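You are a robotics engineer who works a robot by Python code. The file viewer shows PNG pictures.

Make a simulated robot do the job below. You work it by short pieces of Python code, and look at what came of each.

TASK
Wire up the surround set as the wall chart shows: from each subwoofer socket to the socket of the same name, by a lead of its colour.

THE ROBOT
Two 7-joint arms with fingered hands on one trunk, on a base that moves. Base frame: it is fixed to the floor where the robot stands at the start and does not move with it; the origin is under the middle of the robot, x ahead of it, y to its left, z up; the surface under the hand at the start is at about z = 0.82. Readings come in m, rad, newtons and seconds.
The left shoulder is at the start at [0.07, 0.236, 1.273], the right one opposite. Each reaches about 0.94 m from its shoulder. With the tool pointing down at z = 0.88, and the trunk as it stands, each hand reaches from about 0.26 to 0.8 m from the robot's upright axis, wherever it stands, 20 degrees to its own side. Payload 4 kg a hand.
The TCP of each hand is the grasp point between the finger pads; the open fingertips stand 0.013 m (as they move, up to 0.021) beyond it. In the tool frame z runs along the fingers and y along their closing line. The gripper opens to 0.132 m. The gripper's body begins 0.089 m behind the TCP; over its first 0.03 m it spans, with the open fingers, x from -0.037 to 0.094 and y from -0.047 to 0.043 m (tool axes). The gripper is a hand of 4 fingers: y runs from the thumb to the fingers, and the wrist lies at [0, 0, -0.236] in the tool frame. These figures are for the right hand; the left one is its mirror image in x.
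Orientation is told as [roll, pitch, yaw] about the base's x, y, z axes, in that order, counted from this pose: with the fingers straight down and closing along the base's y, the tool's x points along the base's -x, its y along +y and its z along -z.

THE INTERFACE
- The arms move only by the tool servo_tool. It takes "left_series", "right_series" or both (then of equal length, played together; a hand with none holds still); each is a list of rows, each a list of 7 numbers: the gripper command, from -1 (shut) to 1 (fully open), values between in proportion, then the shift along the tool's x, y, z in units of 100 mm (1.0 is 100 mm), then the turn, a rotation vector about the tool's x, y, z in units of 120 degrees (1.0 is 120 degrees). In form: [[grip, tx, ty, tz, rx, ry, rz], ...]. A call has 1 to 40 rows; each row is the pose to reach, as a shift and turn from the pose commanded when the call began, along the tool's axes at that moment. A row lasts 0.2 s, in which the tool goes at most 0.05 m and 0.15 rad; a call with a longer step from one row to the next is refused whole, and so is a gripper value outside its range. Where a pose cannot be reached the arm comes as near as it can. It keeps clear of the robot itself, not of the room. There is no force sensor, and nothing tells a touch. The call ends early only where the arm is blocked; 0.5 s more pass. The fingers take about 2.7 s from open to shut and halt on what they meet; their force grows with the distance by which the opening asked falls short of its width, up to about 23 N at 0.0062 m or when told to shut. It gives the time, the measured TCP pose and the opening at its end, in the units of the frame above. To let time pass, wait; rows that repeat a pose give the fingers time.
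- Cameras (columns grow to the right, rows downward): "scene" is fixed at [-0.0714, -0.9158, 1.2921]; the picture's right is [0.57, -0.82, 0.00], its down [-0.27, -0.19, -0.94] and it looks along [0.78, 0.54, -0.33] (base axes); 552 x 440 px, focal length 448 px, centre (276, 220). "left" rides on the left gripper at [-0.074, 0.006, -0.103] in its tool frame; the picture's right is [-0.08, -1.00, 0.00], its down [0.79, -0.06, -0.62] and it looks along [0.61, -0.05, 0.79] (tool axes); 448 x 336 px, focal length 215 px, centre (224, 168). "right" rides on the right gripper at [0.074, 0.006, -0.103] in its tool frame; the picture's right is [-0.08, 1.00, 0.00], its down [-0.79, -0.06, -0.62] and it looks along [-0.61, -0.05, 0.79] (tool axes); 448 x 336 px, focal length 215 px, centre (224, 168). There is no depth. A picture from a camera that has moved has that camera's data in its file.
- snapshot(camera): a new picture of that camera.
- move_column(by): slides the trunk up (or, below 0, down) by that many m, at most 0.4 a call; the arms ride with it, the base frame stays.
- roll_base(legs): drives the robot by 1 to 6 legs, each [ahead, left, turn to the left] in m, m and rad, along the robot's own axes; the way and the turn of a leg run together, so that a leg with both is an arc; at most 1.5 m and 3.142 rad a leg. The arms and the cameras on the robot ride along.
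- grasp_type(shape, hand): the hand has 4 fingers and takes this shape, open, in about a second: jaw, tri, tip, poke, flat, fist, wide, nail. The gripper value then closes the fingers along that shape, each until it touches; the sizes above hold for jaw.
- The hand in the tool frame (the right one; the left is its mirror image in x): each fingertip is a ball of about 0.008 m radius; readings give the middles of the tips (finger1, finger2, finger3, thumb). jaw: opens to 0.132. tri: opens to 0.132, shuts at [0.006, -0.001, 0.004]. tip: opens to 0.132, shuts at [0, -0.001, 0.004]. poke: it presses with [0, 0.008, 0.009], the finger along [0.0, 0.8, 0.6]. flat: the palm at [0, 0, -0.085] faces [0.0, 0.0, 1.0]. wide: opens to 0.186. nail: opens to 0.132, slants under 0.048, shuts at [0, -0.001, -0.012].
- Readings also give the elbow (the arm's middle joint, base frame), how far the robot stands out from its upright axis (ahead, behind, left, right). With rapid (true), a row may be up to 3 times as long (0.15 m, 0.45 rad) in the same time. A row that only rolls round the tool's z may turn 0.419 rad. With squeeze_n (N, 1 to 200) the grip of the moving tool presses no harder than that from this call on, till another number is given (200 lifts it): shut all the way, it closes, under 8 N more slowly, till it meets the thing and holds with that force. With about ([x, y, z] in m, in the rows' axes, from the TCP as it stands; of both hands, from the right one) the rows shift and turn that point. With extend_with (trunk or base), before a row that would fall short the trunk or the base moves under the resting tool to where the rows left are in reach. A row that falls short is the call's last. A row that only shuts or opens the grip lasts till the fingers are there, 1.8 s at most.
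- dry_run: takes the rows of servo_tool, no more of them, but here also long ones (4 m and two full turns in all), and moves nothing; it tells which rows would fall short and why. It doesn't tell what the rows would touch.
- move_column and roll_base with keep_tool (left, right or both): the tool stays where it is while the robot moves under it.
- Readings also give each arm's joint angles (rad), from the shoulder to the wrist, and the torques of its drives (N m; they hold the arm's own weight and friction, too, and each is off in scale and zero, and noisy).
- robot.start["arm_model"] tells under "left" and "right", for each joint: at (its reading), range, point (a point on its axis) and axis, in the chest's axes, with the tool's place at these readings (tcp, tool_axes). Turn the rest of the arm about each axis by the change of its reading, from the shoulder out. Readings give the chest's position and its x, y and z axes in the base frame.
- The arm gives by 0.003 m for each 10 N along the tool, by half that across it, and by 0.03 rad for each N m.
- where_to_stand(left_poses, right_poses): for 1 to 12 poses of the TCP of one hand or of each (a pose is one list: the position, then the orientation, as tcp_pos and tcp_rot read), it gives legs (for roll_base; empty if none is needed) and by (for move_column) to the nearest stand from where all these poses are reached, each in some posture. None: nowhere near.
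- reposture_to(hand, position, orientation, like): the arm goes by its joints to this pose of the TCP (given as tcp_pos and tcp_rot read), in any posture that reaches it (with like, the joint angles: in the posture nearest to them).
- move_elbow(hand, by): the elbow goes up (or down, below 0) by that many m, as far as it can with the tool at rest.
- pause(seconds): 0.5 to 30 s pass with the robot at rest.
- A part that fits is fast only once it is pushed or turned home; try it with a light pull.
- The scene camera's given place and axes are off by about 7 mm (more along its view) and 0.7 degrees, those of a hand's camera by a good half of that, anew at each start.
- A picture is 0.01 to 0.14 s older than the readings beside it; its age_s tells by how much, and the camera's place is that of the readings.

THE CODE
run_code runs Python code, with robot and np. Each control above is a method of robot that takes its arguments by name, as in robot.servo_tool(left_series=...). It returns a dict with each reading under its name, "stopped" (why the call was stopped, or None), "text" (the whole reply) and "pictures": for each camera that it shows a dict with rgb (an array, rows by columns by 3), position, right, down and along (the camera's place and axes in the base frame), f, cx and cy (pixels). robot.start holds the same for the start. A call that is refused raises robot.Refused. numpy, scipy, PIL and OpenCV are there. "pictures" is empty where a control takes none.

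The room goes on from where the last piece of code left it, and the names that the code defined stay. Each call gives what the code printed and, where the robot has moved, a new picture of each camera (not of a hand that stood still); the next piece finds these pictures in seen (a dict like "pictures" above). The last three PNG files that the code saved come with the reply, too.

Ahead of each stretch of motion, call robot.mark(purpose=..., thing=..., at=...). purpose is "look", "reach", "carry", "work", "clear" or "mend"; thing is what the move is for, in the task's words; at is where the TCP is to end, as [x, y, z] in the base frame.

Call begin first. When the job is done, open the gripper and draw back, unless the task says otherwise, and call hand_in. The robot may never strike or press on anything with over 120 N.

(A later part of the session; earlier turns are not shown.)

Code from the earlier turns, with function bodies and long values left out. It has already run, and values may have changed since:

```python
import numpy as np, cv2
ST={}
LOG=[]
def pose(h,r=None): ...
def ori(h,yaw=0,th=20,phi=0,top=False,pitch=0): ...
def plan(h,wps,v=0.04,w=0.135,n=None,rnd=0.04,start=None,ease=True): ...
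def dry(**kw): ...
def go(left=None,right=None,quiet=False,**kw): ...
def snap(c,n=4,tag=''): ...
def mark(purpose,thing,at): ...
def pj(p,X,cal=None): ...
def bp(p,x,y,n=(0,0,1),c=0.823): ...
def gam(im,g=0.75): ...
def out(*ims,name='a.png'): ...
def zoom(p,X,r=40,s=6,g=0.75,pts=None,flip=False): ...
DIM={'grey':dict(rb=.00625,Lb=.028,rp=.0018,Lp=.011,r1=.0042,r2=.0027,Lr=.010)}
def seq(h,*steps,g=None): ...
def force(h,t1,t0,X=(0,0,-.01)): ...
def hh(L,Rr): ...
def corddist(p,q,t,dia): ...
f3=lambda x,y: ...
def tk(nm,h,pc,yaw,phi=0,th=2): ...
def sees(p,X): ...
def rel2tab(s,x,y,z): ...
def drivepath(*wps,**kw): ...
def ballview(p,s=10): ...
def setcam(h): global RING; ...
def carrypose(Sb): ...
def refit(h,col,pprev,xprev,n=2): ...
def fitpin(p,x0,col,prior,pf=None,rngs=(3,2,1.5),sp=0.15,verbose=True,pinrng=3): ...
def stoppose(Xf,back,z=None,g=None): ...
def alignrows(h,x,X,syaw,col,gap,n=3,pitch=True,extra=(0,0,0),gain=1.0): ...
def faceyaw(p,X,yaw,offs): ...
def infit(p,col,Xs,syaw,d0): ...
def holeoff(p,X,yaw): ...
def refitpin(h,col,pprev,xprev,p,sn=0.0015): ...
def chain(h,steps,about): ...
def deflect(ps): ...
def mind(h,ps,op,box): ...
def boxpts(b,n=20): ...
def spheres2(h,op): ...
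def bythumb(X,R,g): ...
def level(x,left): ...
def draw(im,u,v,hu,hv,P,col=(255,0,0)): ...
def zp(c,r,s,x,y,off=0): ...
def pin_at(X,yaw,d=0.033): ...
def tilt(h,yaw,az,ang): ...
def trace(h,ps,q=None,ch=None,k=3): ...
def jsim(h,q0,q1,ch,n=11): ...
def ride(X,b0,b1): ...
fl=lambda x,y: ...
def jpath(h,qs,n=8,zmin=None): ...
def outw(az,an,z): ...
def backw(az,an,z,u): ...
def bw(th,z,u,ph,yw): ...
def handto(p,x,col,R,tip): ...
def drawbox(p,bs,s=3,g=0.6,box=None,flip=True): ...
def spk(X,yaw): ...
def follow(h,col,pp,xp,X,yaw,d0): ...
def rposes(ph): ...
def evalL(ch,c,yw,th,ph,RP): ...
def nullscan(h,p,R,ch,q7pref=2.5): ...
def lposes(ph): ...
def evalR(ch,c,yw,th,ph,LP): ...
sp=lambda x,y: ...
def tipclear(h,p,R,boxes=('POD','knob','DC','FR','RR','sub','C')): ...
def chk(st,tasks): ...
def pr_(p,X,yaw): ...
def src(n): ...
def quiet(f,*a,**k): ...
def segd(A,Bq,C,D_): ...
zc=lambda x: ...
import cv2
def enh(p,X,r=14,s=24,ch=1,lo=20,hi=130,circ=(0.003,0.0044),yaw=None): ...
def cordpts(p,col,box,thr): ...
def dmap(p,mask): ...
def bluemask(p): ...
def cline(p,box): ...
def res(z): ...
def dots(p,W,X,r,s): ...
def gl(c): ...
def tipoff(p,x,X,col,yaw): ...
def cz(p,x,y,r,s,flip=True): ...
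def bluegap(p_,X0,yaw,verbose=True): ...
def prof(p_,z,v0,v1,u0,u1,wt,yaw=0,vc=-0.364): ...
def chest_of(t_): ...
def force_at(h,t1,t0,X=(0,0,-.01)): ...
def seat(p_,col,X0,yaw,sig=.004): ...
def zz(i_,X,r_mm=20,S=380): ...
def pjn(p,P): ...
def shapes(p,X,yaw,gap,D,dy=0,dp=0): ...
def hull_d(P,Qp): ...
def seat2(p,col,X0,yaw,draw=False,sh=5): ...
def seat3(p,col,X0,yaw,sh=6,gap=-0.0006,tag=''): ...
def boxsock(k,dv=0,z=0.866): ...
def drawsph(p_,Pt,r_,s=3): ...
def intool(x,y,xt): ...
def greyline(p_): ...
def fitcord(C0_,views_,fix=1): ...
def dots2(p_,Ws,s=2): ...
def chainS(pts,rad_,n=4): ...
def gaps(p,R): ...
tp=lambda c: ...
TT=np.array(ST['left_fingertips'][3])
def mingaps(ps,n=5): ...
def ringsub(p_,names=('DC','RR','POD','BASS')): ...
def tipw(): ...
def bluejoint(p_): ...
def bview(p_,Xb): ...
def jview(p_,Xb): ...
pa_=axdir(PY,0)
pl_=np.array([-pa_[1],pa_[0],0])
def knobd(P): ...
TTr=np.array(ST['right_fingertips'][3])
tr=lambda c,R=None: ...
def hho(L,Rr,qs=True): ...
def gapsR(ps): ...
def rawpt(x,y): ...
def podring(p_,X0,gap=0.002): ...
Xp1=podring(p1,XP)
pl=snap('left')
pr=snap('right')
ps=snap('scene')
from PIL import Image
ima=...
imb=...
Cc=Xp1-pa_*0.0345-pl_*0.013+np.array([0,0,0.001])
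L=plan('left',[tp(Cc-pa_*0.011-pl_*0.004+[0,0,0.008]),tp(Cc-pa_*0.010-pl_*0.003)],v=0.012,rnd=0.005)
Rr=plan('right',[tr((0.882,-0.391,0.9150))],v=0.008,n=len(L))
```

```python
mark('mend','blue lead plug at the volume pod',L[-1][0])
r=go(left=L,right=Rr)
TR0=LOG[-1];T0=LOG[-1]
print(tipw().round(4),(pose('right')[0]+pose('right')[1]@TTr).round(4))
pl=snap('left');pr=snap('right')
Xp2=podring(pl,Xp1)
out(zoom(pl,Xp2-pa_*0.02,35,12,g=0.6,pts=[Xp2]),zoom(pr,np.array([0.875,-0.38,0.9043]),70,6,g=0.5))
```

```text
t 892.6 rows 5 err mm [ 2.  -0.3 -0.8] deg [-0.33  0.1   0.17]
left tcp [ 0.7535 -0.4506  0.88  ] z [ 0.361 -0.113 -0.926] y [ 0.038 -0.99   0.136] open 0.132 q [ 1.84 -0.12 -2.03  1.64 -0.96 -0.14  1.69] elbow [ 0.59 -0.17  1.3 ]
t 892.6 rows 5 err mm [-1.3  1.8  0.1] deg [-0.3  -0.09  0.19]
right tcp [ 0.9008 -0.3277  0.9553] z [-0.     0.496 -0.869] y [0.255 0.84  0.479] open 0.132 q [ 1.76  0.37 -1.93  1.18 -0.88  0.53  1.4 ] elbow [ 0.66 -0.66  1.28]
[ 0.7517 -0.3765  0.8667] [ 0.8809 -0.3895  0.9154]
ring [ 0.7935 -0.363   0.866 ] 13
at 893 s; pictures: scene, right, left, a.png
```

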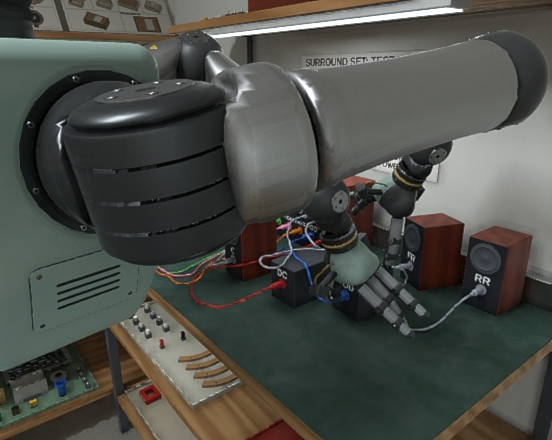

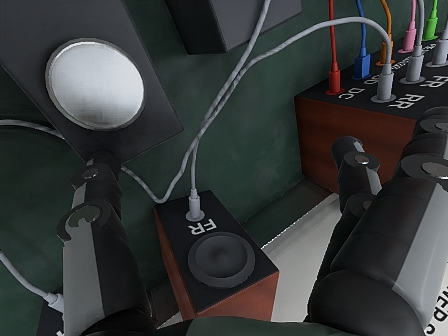

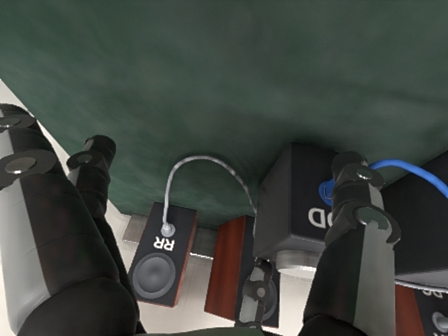

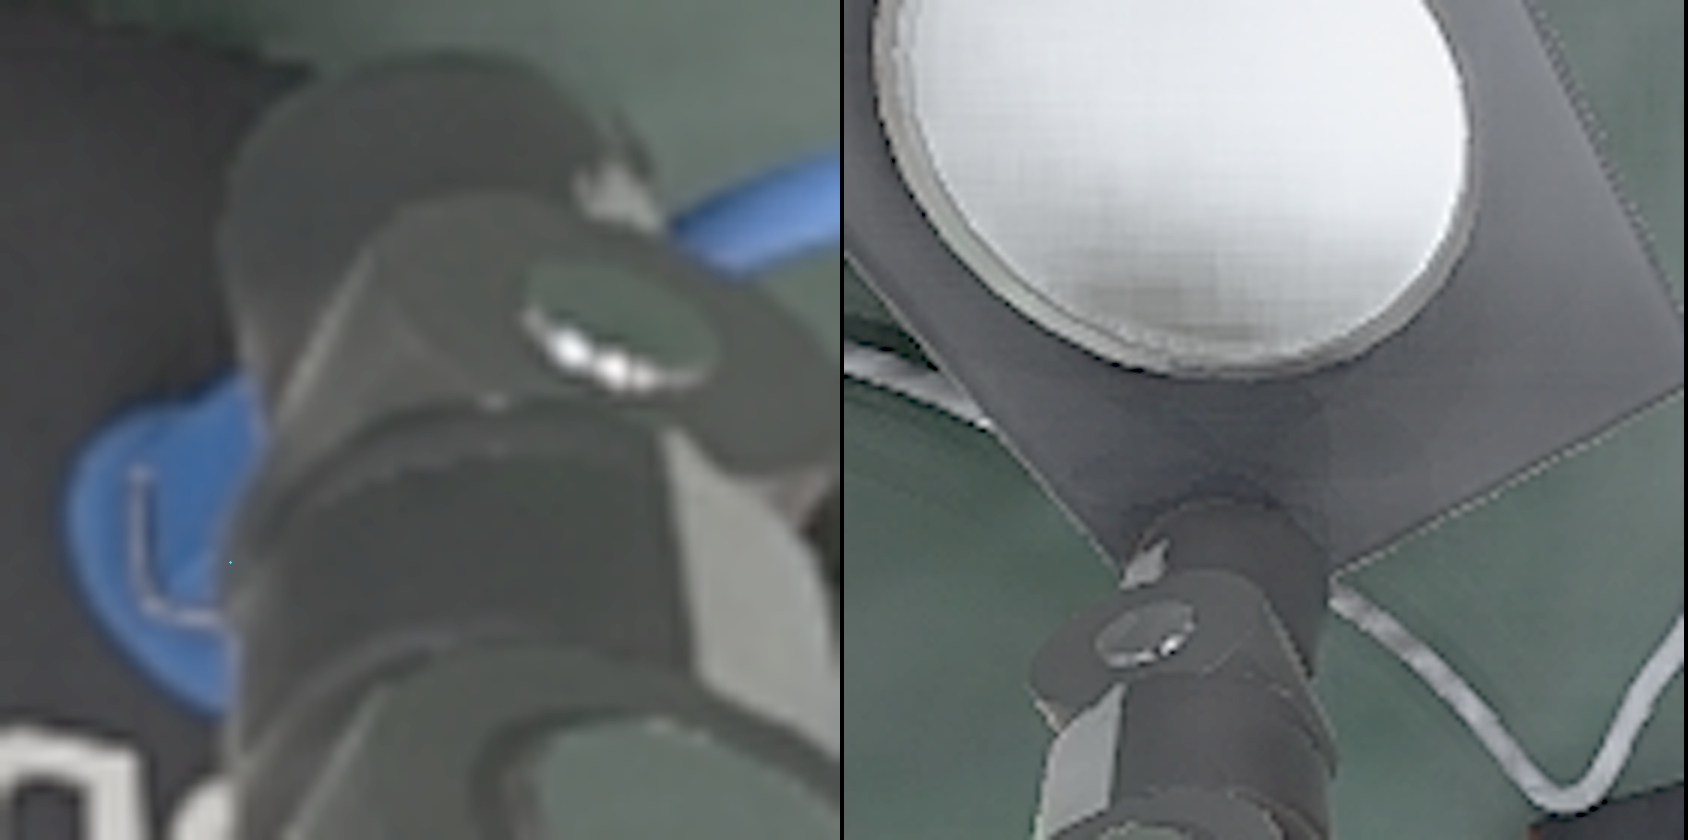

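```python
Rr=seq('right',(0,0,-0.003),(0,0,-0.006),(-0.0005,0,-0.008))
tgt=Cc-pa_*0.004
d=tgt-tipw();print(d)
L=seq('left',d*0.4,d*0.8,d)
r=go(left=L,right=Rr)
force('right',LOG[-1],TR0,tuple(TTr));force('left',LOG[-1],T0,tuple(TT))
print(tipw().round(4),(pose('right')[0]+pose('right')[1]@np.array(ST['right_fingertips'][3])).round(4),ST['left_fingertips'][3],ST['right_fingertips'][3])
pl=snap('left');pr=snap('right')
out(zoom(pl,Xp1-pa_*0.02,35,12,g=0.6,pts=[Xp1]),zoom(pr,np.array([0.875,-0.38,0.9043]),70,6,g=0.5))
```

```text
[0.0045 0.0043 0.0004]
t 894.2 rows 3 err mm [-1.  -0.5  1.1] deg [-0.   -0.    0.11]
left tcp [ 0.7569 -0.4468  0.8815] z [ 0.361 -0.113 -0.926] y [ 0.04  -0.99   0.136] open 0.132 q [ 1.84 -0.11 -2.04  1.63 -0.96 -0.14  1.68] elbow [ 0.6  -0.16  1.3 ]
t 894.2 rows 3 err mm [1.1 0.6 6.4] deg [-1.11  0.26 -0.2 ]
right tcp [ 0.9013 -0.3271  0.9537] z [-0.002  0.479 -0.878] y [0.26  0.848 0.462] open 0.1299 q [ 1.76  0.35 -1.94  1.16 -0.9   0.54  1.4 ] elbow [ 0.67 -0.65  1.28]
force on hand [-0.8 -0.4  9.2] resid [-1.   1.7  1.   0.2  0.2 -0.3  0.9]
force on hand [-0.9 -1.4 -0.4] resid [-0.2 -0.4  0.2 -0.8 -0.1  0.4 -0.2]
[ 0.7555 -0.3733  0.8673] [ 0.8818 -0.3901  0.9156] [0.0, -0.0748, 0.0043] [-0.0003, -0.0761, 0.0033]
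at 894 s; pictures: scene, left, a.png
```

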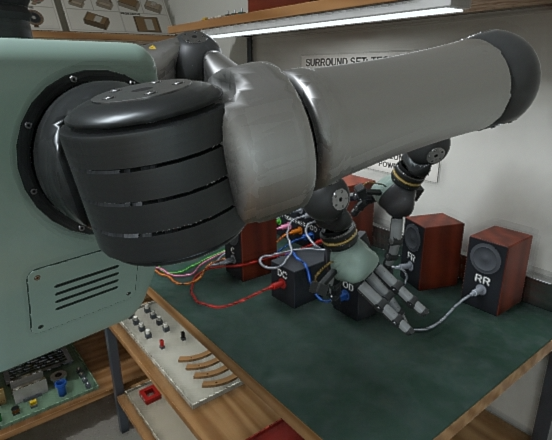

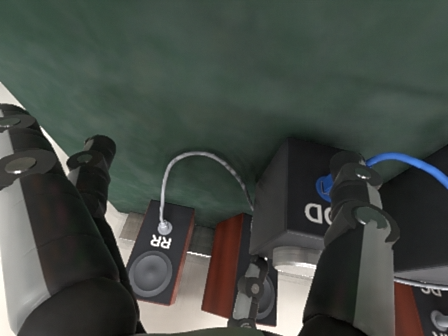

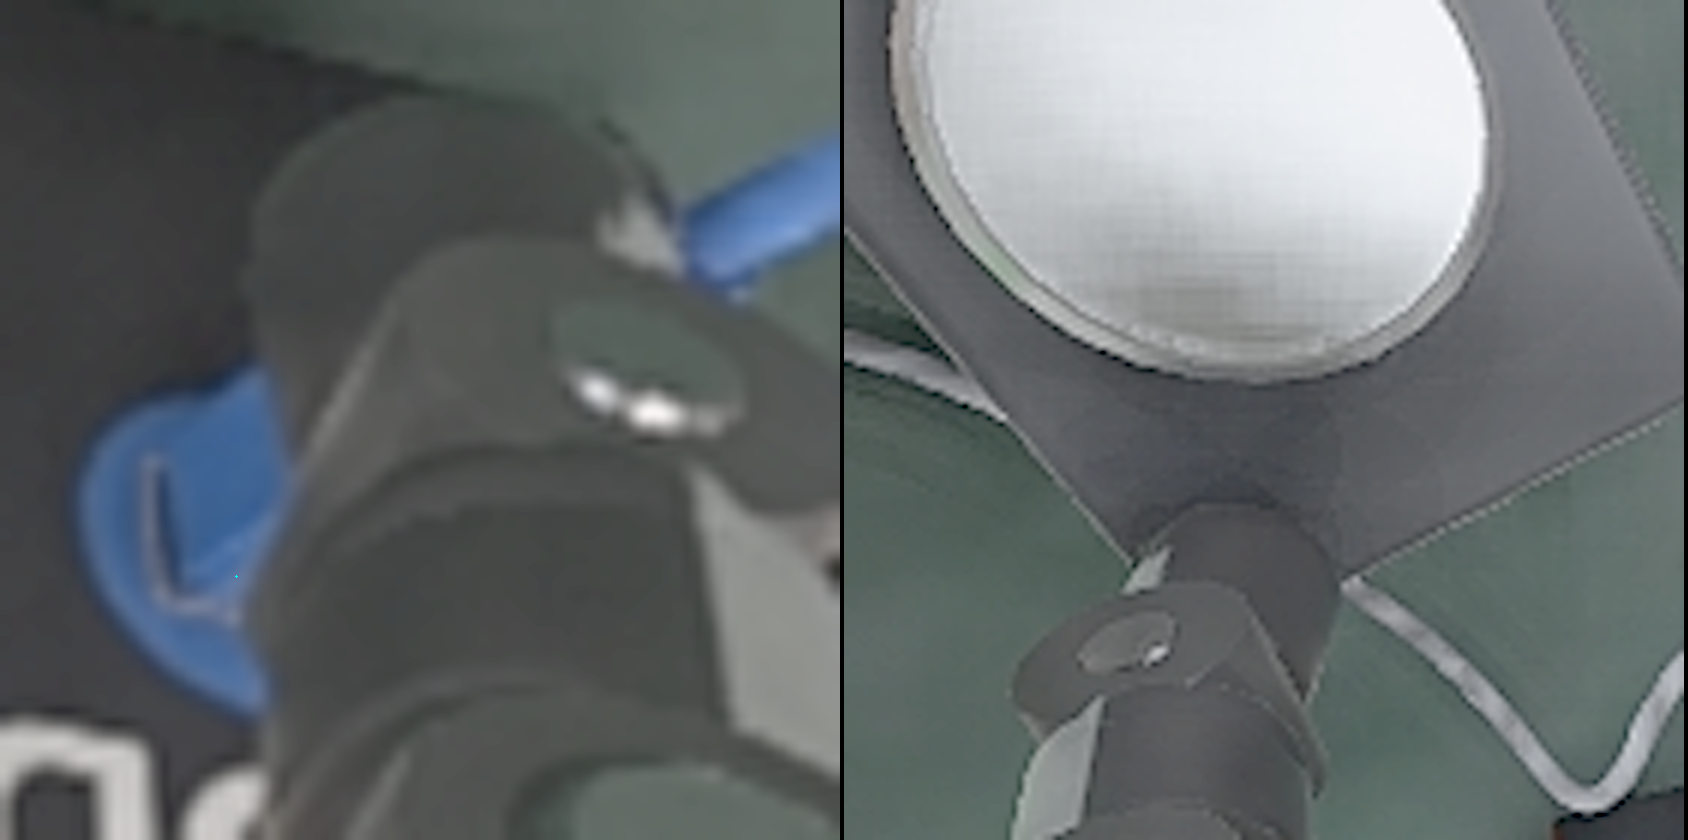

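```python
Rr=seq('right',(-0.0005,0,-0.003),(-0.0015,0,-0.005),(-0.0025,0,-0.0055))
L=seq('left',pa_*0.003,pa_*0.006,pa_*0.008)
r=go(left=L,right=Rr)
force('right',LOG[-1],TR0,tuple(TTr));force('left',LOG[-1],T0,tuple(TT))
print(tipw().round(4),(pose('right')[0]+pose('right')[1]@np.array(ST['right_fingertips'][3])).round(4),ST['left_fingertips'][3],ST['right_fingertips'][3])
pl=snap('left');pr=snap('right')
out(zoom(pl,Xp1-pa_*0.02,35,12,g=0.6,pts=[Xp1]),zoom(pr,np.array([0.875,-0.38,0.9043]),70,6,g=0.5))
```

```text
t 895.3 rows 3 err mm [-2.2  1.  -0.8] deg [-0.06  0.57  0.52]
left tcp [ 0.7627 -0.4462  0.8807] z [ 0.353 -0.11  -0.929] y [ 0.05  -0.989  0.137] open 0.132 q [ 1.84 -0.12 -2.04  1.6  -0.96 -0.12  1.67] elbow [ 0.6  -0.16  1.3 ]
t 895.3 rows 3 err mm [ 1.4 -1.5  3.7] deg [-0.71 -0.78  0.58]
right tcp [ 0.9002 -0.3286  0.9519] z [ 0.005  0.468 -0.884] y [0.245 0.856 0.455] open 0.132 q [ 1.76  0.34 -1.94  1.16 -0.9   0.53  1.39] elbow [ 0.66 -0.65  1.28]
force on hand [ 5.   0.6 17.2] resid [-0.2 -0.4  0.3 -0.2 -0.1 -0.8  1.5]
force on hand [-9.1 -2.1  0.3] resid [-0.1 -0.2  0.1 -0.5 -0.   0.8 -1.3]
[ 0.7594 -0.3688  0.8674] [ 0.882  -0.39    0.9156] [-0.0003, -0.0786, 0.0026] [0.0002, -0.0736, 0.0032]
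at 895 s; pictures: scene, left, a.png
```

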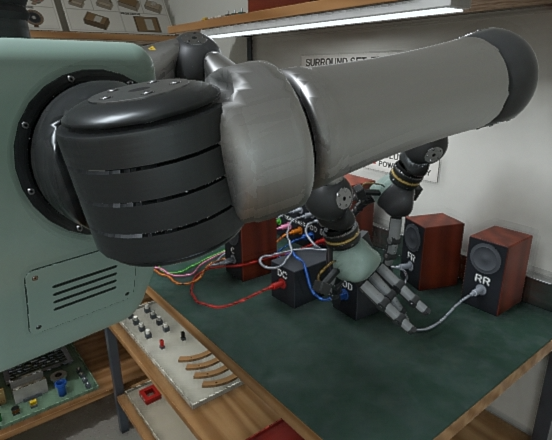

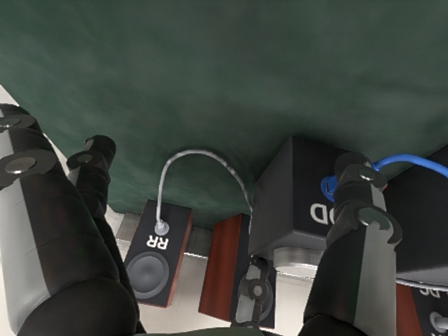

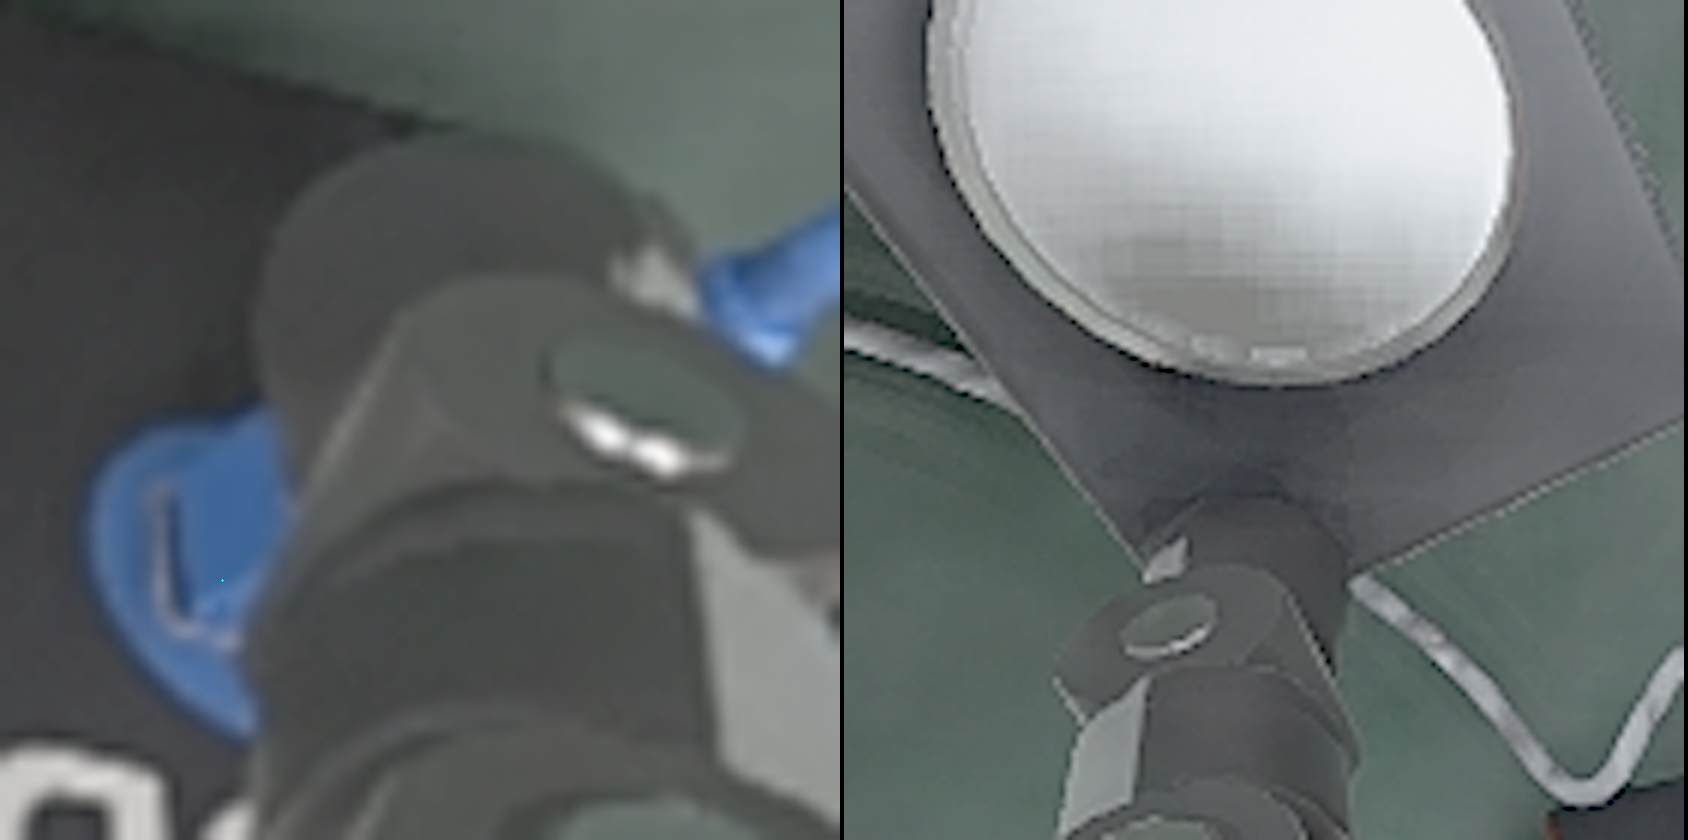

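```python
L=seq('left',pa_*0.0025-pl_*0.0008,pa_*0.0045-pl_*0.0015)
r=go(left=L)
force('right',LOG[-1],TR0,tuple(TTr));force('left',LOG[-1],T0,tuple(TT))
print(tipw().round(4),(pose('right')[0]+pose('right')[1]@np.array(ST['right_fingertips'][3])).round(4),ST['left_fingertips'][3],ST['right_fingertips'][3])
pl=snap('left');pr=snap('right')
out(zoom(pl,Xp1-pa_*0.02,35,12,g=0.6,pts=[Xp1]),zoom(pr,np.array([0.875,-0.38,0.9043]),70,6,g=0.5))
```

```text
t 896.2 rows 2 err mm [-0.3  1.6  0.1] deg [0.14 0.19 0.63]
left tcp [ 0.7668 -0.4463  0.8808] z [ 0.351 -0.104 -0.93 ] y [ 0.061 -0.989  0.134] open 0.132 q [ 1.83 -0.12 -2.04  1.58 -0.96 -0.11  1.66] elbow [ 0.6  -0.17  1.3 ]
force on hand [ 5.2  0.2 17.3] resid [-0.9  1.9  0.9  0.5  0.3 -0.8  1.8]
force on hand [-11.8   0.7  -1.4] resid [-0.6 -0.5  0.4 -0.6 -0.2  1.1 -2.3]
[ 0.7631 -0.3689  0.8687] [ 0.8825 -0.3886  0.9152] [0.0005, -0.0784, 0.0019] [-0.0003, -0.0746, 0.0042]
at 896 s; pictures: scene, left, a.png
```

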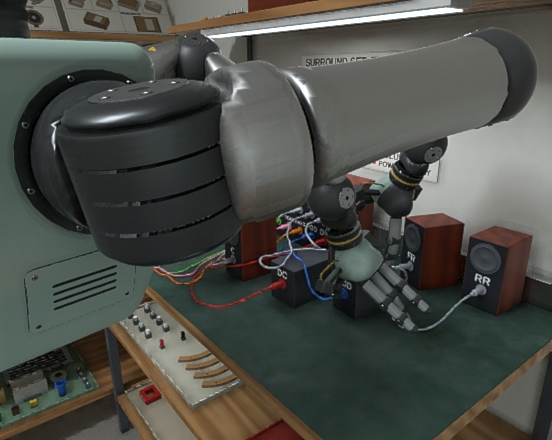

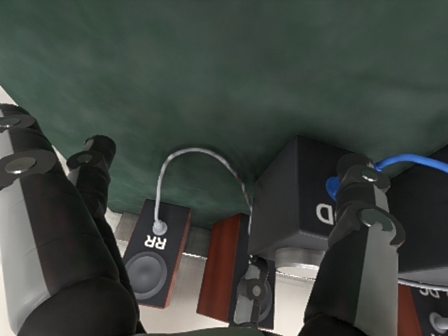

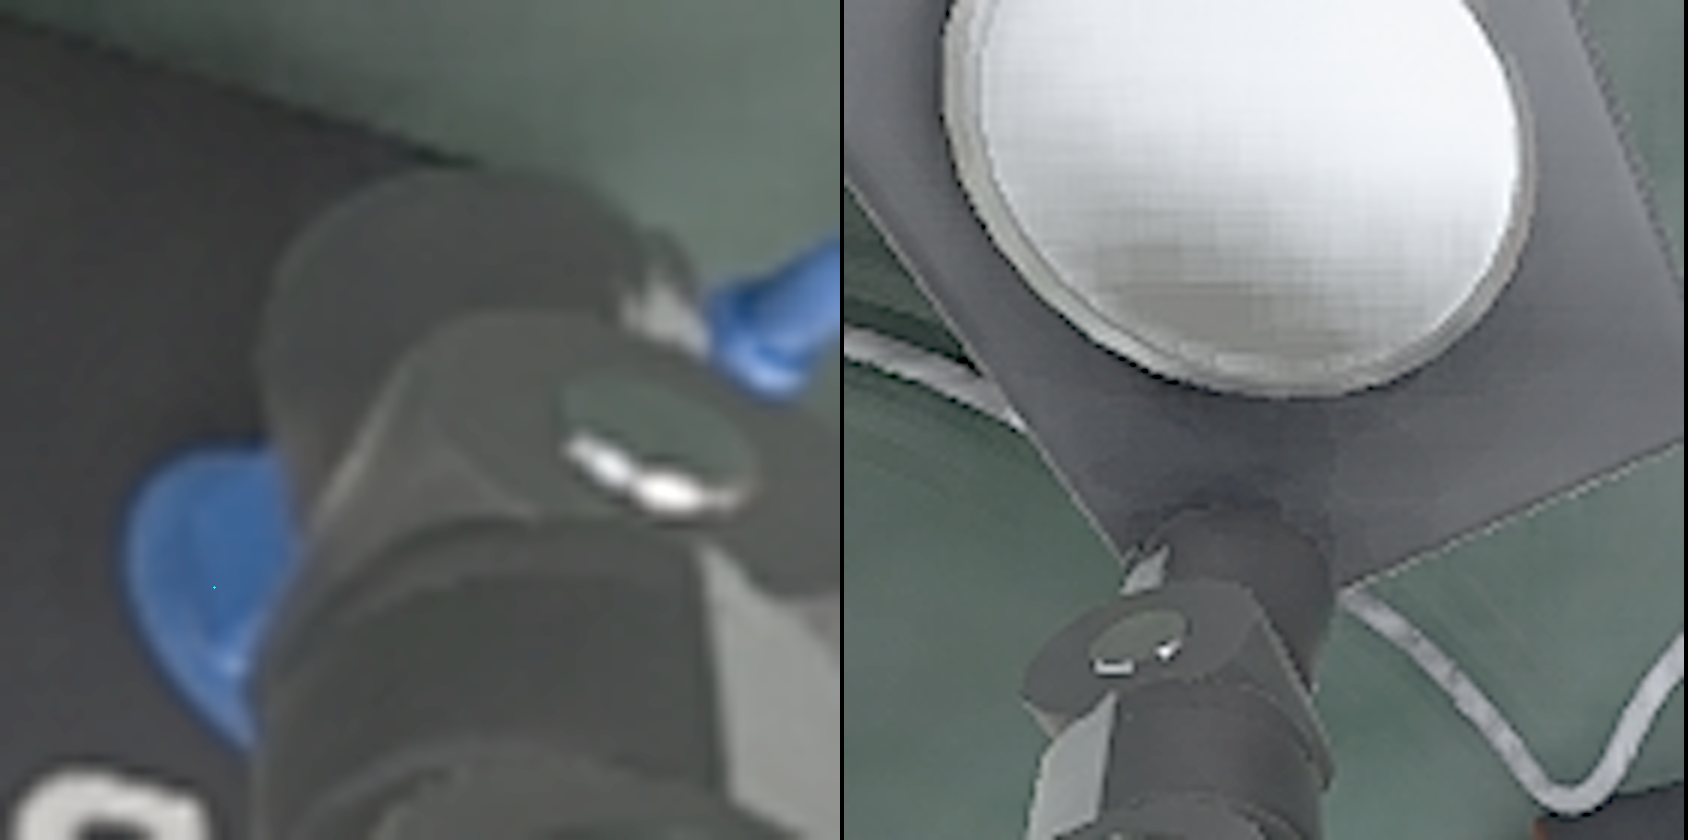

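```python
pl_prev=pl
L=seq('left',pa_*0.0015-pl_*0.001,pa_*0.003-pl_*0.0018)
r=go(left=L)
force('right',LOG[-1],TR0,tuple(TTr));force('left',LOG[-1],T0,tuple(TT))
print(tipw().round(4),(pose('right')[0]+pose('right')[1]@np.array(ST['right_fingertips'][3])).round(4),ST['left_fingertips'][3],ST['right_fingertips'][3])
pl=snap('left',8);pr=snap('right')
out(zoom(pl_prev,Xp1-pa_*0.004,16,20,g=0.6),zoom(pl,Xp1-pa_*0.004,16,20,g=0.6),zoom(pr,np.array([0.875,-0.38,0.9043]),70,4,g=0.5))
```

```text
t 897.1 rows 2 err mm [-3.3  3.1 -0.5] deg [0.26 0.09 0.67]
left tcp [ 0.7664 -0.4452  0.8803] z [ 0.351 -0.096 -0.931] y [ 0.073 -0.989  0.129] open 0.132 q [ 1.83 -0.13 -2.04  1.56 -0.97 -0.1   1.67] elbow [ 0.6  -0.17  1.3 ]
force on hand [ 6.8  1.2 16.7] resid [-0.2 -0.8  0.4 -0.4 -0.1 -1.5  2.8]
force on hand [-14.7   3.6  -1.4] resid [ 0.  -0.2 -0.1 -0.2  0.1  1.5 -3.1]
[ 0.7618 -0.3678  0.8686] [ 0.8808 -0.3913  0.9155] [0.0005, -0.0784, 0.0019] [-0.0006, -0.0768, 0.004]
at 897 s; pictures: scene, a.png
```

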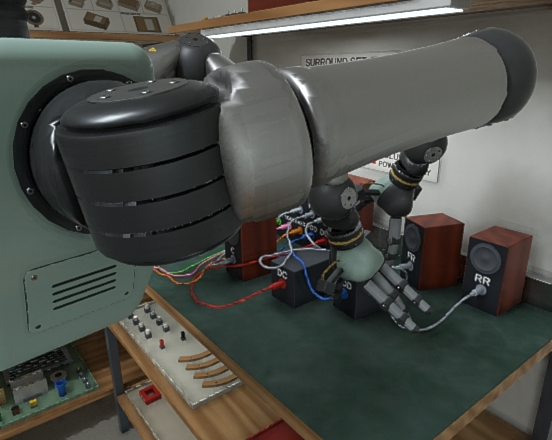

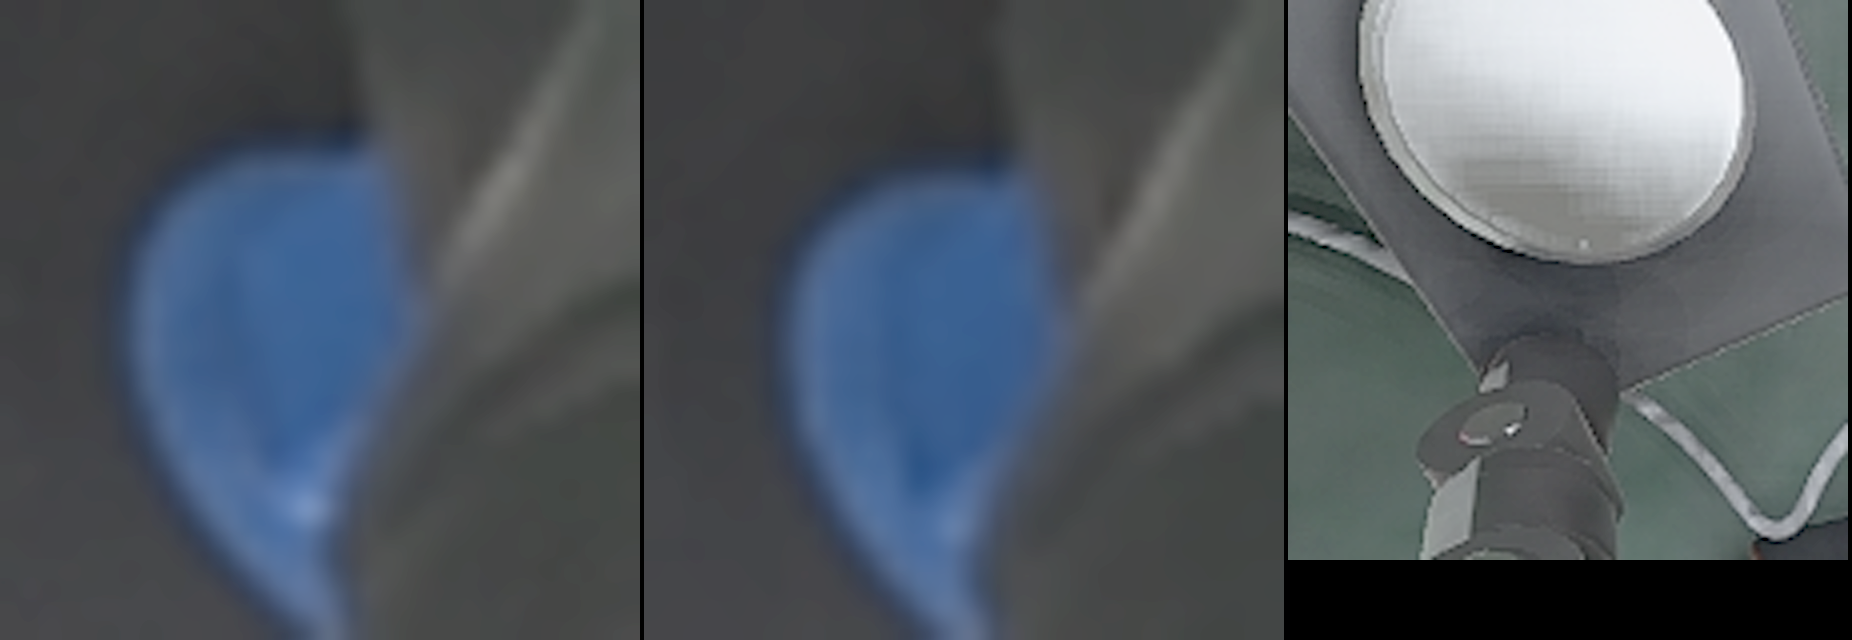

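```python
L=seq('left',-pa_*0.007+pl_*0.001,-pa_*0.015+pl_*0.001+[0,0,0.001],-pa_*0.021-pl_*0.001+[0,0,0.007],-pa_*0.026-pl_*0.005+[0,0,0.022],-pa_*0.030-pl_*0.008+[0,0,0.034])
Rr=seq('right',(0,0,0),(0.001,0,0.003),(0.003,0,0.012),(0.003,-0.001,0.028),(0.003,-0.003,0.042))
hho(L,Rr);mingaps(L);gapsR(Rr[3:])
mark('clear','blue lead plug at the volume pod',L[-1][0])
r=go(left=L,right=Rr)
force('right',LOG[-1],TR0,tuple(TTr));force('left',LOG[-1],T0,tuple(TT))
print(tipw().round(4),(pose('right')[0]+pose('right')[1]@np.array(ST['right_fingertips'][3])).round(4))
pl=snap('left',8);pr=snap('right',8)
Xp3=podring(pl,Xp1+[0.001,0.003,0],gap=0)
out(zoom(pl,Xp3-pa_*0.016,26,16,g=0.6),zoom(pr,(345,60),45,9,g=0.7))
```

```text
hands 0.078 at 0 housing-cam arm axes 0.192
POD-thumb 33, knob-thumb 55, DC-thumb 79, FRspk-thumb 143, RRcord-thumb 152
knob-thumb 19, POD-thumb 30, sub-spare 93, FR-thumb 101, DC-thumb 112
t 899.2 rows 5 err mm [ 8.1 -2.2  1.1] deg [-0.35 -0.84 -2.39]
left tcp [ 0.7442 -0.4537  0.9154] z [ 0.36  -0.116 -0.926] y [ 0.03  -0.99   0.136] open 0.1317 q [ 1.92 -0.11 -1.97  1.7  -1.01 -0.09  1.73] elbow [ 0.59 -0.16  1.33]
t 899.2 rows 5 err mm [ -0.6  -1.6 -12.3] deg [ 1.72  0.9  -0.63]
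right tcp [ 0.901  -0.3319  0.9839] z [-0.002  0.496 -0.868] y [0.256 0.84  0.479] open 0.1319 q [ 1.83  0.38 -1.94  1.2  -0.9   0.58  1.42] elbow [ 0.66 -0.66  1.29]
force on hand [-0.6  0.2 -1.6] resid [-0.7  1.2  1.5  1.2 -0.1 -1.7  2.3]
force on hand [ 0.3 -0.5 -0.7] resid [-1.6  1.3  1.2 -0.5 -0.3 -0.2  0.4]
[ 0.7436 -0.3787  0.9007] [ 0.8819 -0.3945  0.9436]
ring [ 0.7956 -0.3567  0.8661] 9
at 899 s; pictures: scene, right, left, a.png
```

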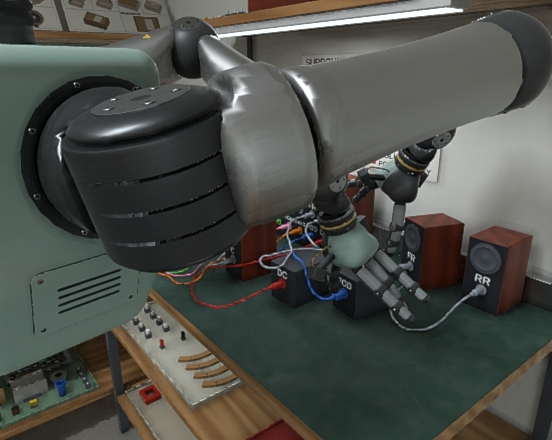

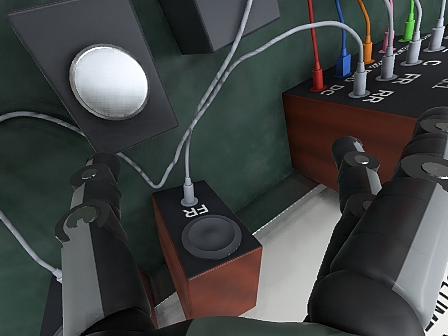

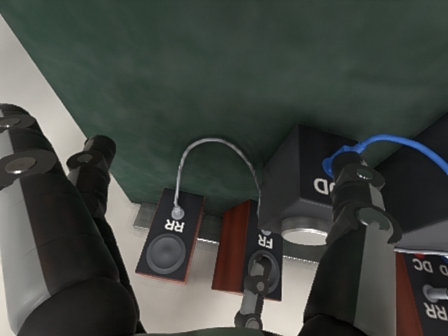

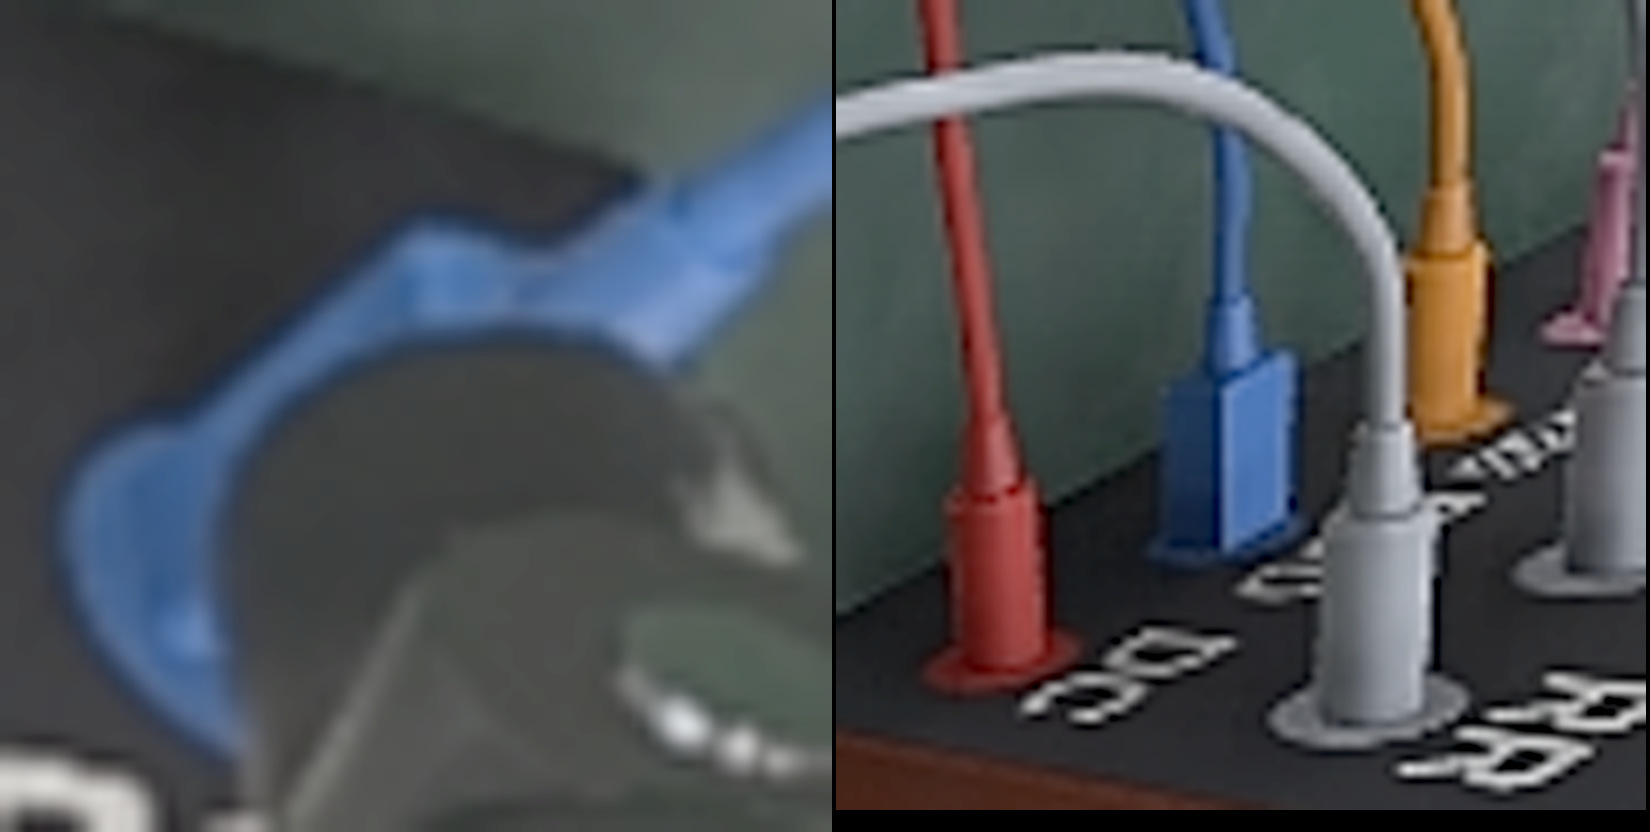

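```python
pL,RL_=pose('left');pR,RR_=pose('right')
RLe=ori('left',2,21,0)
L=plan('left',[(pL+[-0.04,0.0,0.055],RL_,1.0),((0.60,-0.30,1.04),RLe,1.0),((0.575,-0.20,1.06),RLe,1.0)],v=0.04,rnd=0.05)
RRe=tilt('right',-15,90,15)
Rr=plan('right',[(pR+[0,-0.02,0.06],RR_,1.0),((0.84,-0.47,1.08),RRe,1.0),((0.72,-0.58,1.08),RRe,1.0)],v=0.04,rnd=0.05,n=len(L))
n=max(len(L),len(Rr));print(len(L),len(Rr))
L=L+[L[-1]]*(n-len(L));Rr=Rr+[Rr[-1]]*(n-len(Rr))
hho(L,Rr);mingaps(L);gapsR(Rr);print(dry(left=L,right=Rr)[:900])
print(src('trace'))
```

```text
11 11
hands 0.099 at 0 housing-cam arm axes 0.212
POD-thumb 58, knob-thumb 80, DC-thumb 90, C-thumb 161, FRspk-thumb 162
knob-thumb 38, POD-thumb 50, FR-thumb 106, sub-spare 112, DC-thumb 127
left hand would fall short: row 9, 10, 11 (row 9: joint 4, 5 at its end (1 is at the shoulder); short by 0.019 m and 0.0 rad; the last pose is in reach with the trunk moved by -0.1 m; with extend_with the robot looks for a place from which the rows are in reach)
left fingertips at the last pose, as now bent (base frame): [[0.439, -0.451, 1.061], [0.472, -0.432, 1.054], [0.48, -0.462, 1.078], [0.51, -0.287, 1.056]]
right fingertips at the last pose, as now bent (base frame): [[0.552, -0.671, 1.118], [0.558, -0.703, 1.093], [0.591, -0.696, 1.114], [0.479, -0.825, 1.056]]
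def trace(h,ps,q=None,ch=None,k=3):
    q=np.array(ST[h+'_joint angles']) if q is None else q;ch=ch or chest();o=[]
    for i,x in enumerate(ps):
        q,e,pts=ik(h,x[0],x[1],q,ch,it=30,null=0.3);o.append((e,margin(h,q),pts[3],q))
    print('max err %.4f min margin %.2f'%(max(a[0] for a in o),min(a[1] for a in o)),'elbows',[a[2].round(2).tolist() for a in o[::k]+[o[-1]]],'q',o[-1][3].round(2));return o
at 899 s; pictures: scene
```

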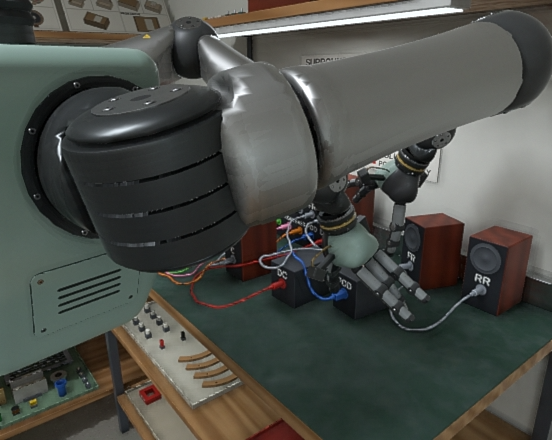

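```python
RLe=ori('left',2,30,0)
L=plan('left',[(pL+[-0.04,0.0,0.055],RL_,1.0),((0.665,-0.35,1.02),RLe,1.0),((0.655,-0.22,1.05),RLe,1.0)],v=0.04,rnd=0.05)
Rr=plan('right',[(pR+[0,-0.02,0.06],RR_,1.0),((0.84,-0.47,1.07),RRe,1.0),((0.75,-0.58,1.07),RRe,1.0)],v=0.04,rnd=0.05,n=len(L))
n=max(len(L),len(Rr));print(len(L),len(Rr))
if len(L)<n: L=plan('left',[(pL+[-0.04,0.0,0.055],RL_,1.0),((0.665,-0.35,1.02),RLe,1.0),((0.655,-0.22,1.05),RLe,1.0)],v=0.04,rnd=0.05,n=n)
hho(L,Rr);mingaps(L);gapsR(Rr);print(dry(left=L,right=Rr)[:900])
_=trace('left',L);_=trace('right',Rr)
print([ (x[0]+x[1]@TT).round(3).tolist() for x in L])
```

```text
10 10
hands 0.099 at 0 housing-cam arm axes 0.213
POD-thumb 58, knob-thumb 80, DC-thumb 90, C-thumb 101, DC-finger 148
knob-thumb 39, POD-thumb 51, FR-thumb 106, sub-spare 113, DC-thumb 128
every row is in reach
left fingertips at the last pose, as now bent (base frame): [[0.51, -0.494, 1.047], [0.543, -0.475, 1.045], [0.548, -0.504, 1.07], [0.582, -0.329, 1.046]]
right fingertips at the last pose, as now bent (base frame): [[0.581, -0.68, 1.108], [0.586, -0.712, 1.083], [0.619, -0.705, 1.104], [0.508, -0.834, 1.046]]
max err 0.0001 min margin 0.06 elbows [[0.59, -0.15, 1.31], [0.55, -0.13, 1.4], [0.51, -0.05, 1.44], [0.47, 0.03, 1.43], [0.47, 0.03, 1.43]] q [ 2.32  0.52 -1.92  2.45 -1.22 -0.06  1.8 ]
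max err 0.0001 min margin 0.12 elbows [[0.66, -0.66, 1.29], [0.63, -0.71, 1.35], [0.58, -0.79, 1.37], [0.53, -0.85, 1.35], [0.53, -0.85, 1.35]] q [ 2.27  0.98 -2.02  1.89 -1.35  0.54  1.33]
[[0.731, -0.378, 0.918], [0.71, -0.375, 0.947], [0.694, -0.354, 0.97], [0.682, -0.321, 0.989], [0.671, -0.288, 1.007], [0.664, -0.253, 1.02], [0.66, -0.217, 1.03], [0.657, -0.18, 1.038], [0.655, -0.155, 1.044], [0.654, -0.143, 1.047]]
at 899 s; pictures: scene
```

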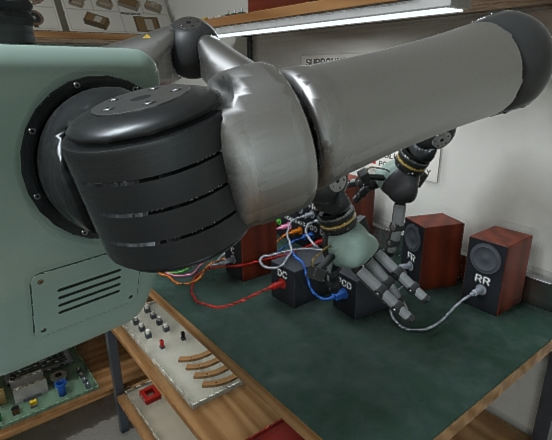

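```python
mark('clear','surround set',L[-1][0])
r=go(left=L,right=Rr)
pl=snap('left',8);pr=snap('right',8);ps=snap('scene',8)
Image.fromarray(gam(cv2.resize(pl['rgb'],None,fx=3,fy=3,interpolation=cv2.INTER_CUBIC),0.75)[::-1,::-1].copy()).save('a.png')
Image.fromarray(gam(cv2.resize(pr['rgb'],None,fx=3,fy=3,interpolation=cv2.INTER_CUBIC),0.75)[::-1,::-1].copy()).save('b.png')
Image.fromarray(gam(cv2.resize(ps['rgb'][100:380,130:552],None,fx=4,fy=4,interpolation=cv2.INTER_CUBIC),0.8)).save('c.png')
```

```text
t 902.4 rows 10 err mm [-3.6 -0.8 -1.2] deg [ 0.04  0.15 -0.13]
left tcp [ 0.6514 -0.2208  1.0488] z [ 0.497  0.017 -0.867] y [ 0.033 -0.999 -0.001] open 0.1317 q [ 2.35  0.5  -1.95  2.47 -1.19 -0.07  1.83] elbow [0.47 0.03 1.44]
t 902.4 rows 10 err mm [-1.5  1.2 -0.4] deg [ 0.18  0.07 -0.07]
right tcp [ 0.7485 -0.5788  1.0696] z [-0.001  0.262 -0.965] y [0.26  0.932 0.253] open 0.1319 q [ 2.32  0.98 -2.09  1.92 -1.3   0.55  1.36] elbow [ 0.53 -0.86  1.36]
at 902 s; pictures: scene, right, left, a.png, b.png, c.png
```

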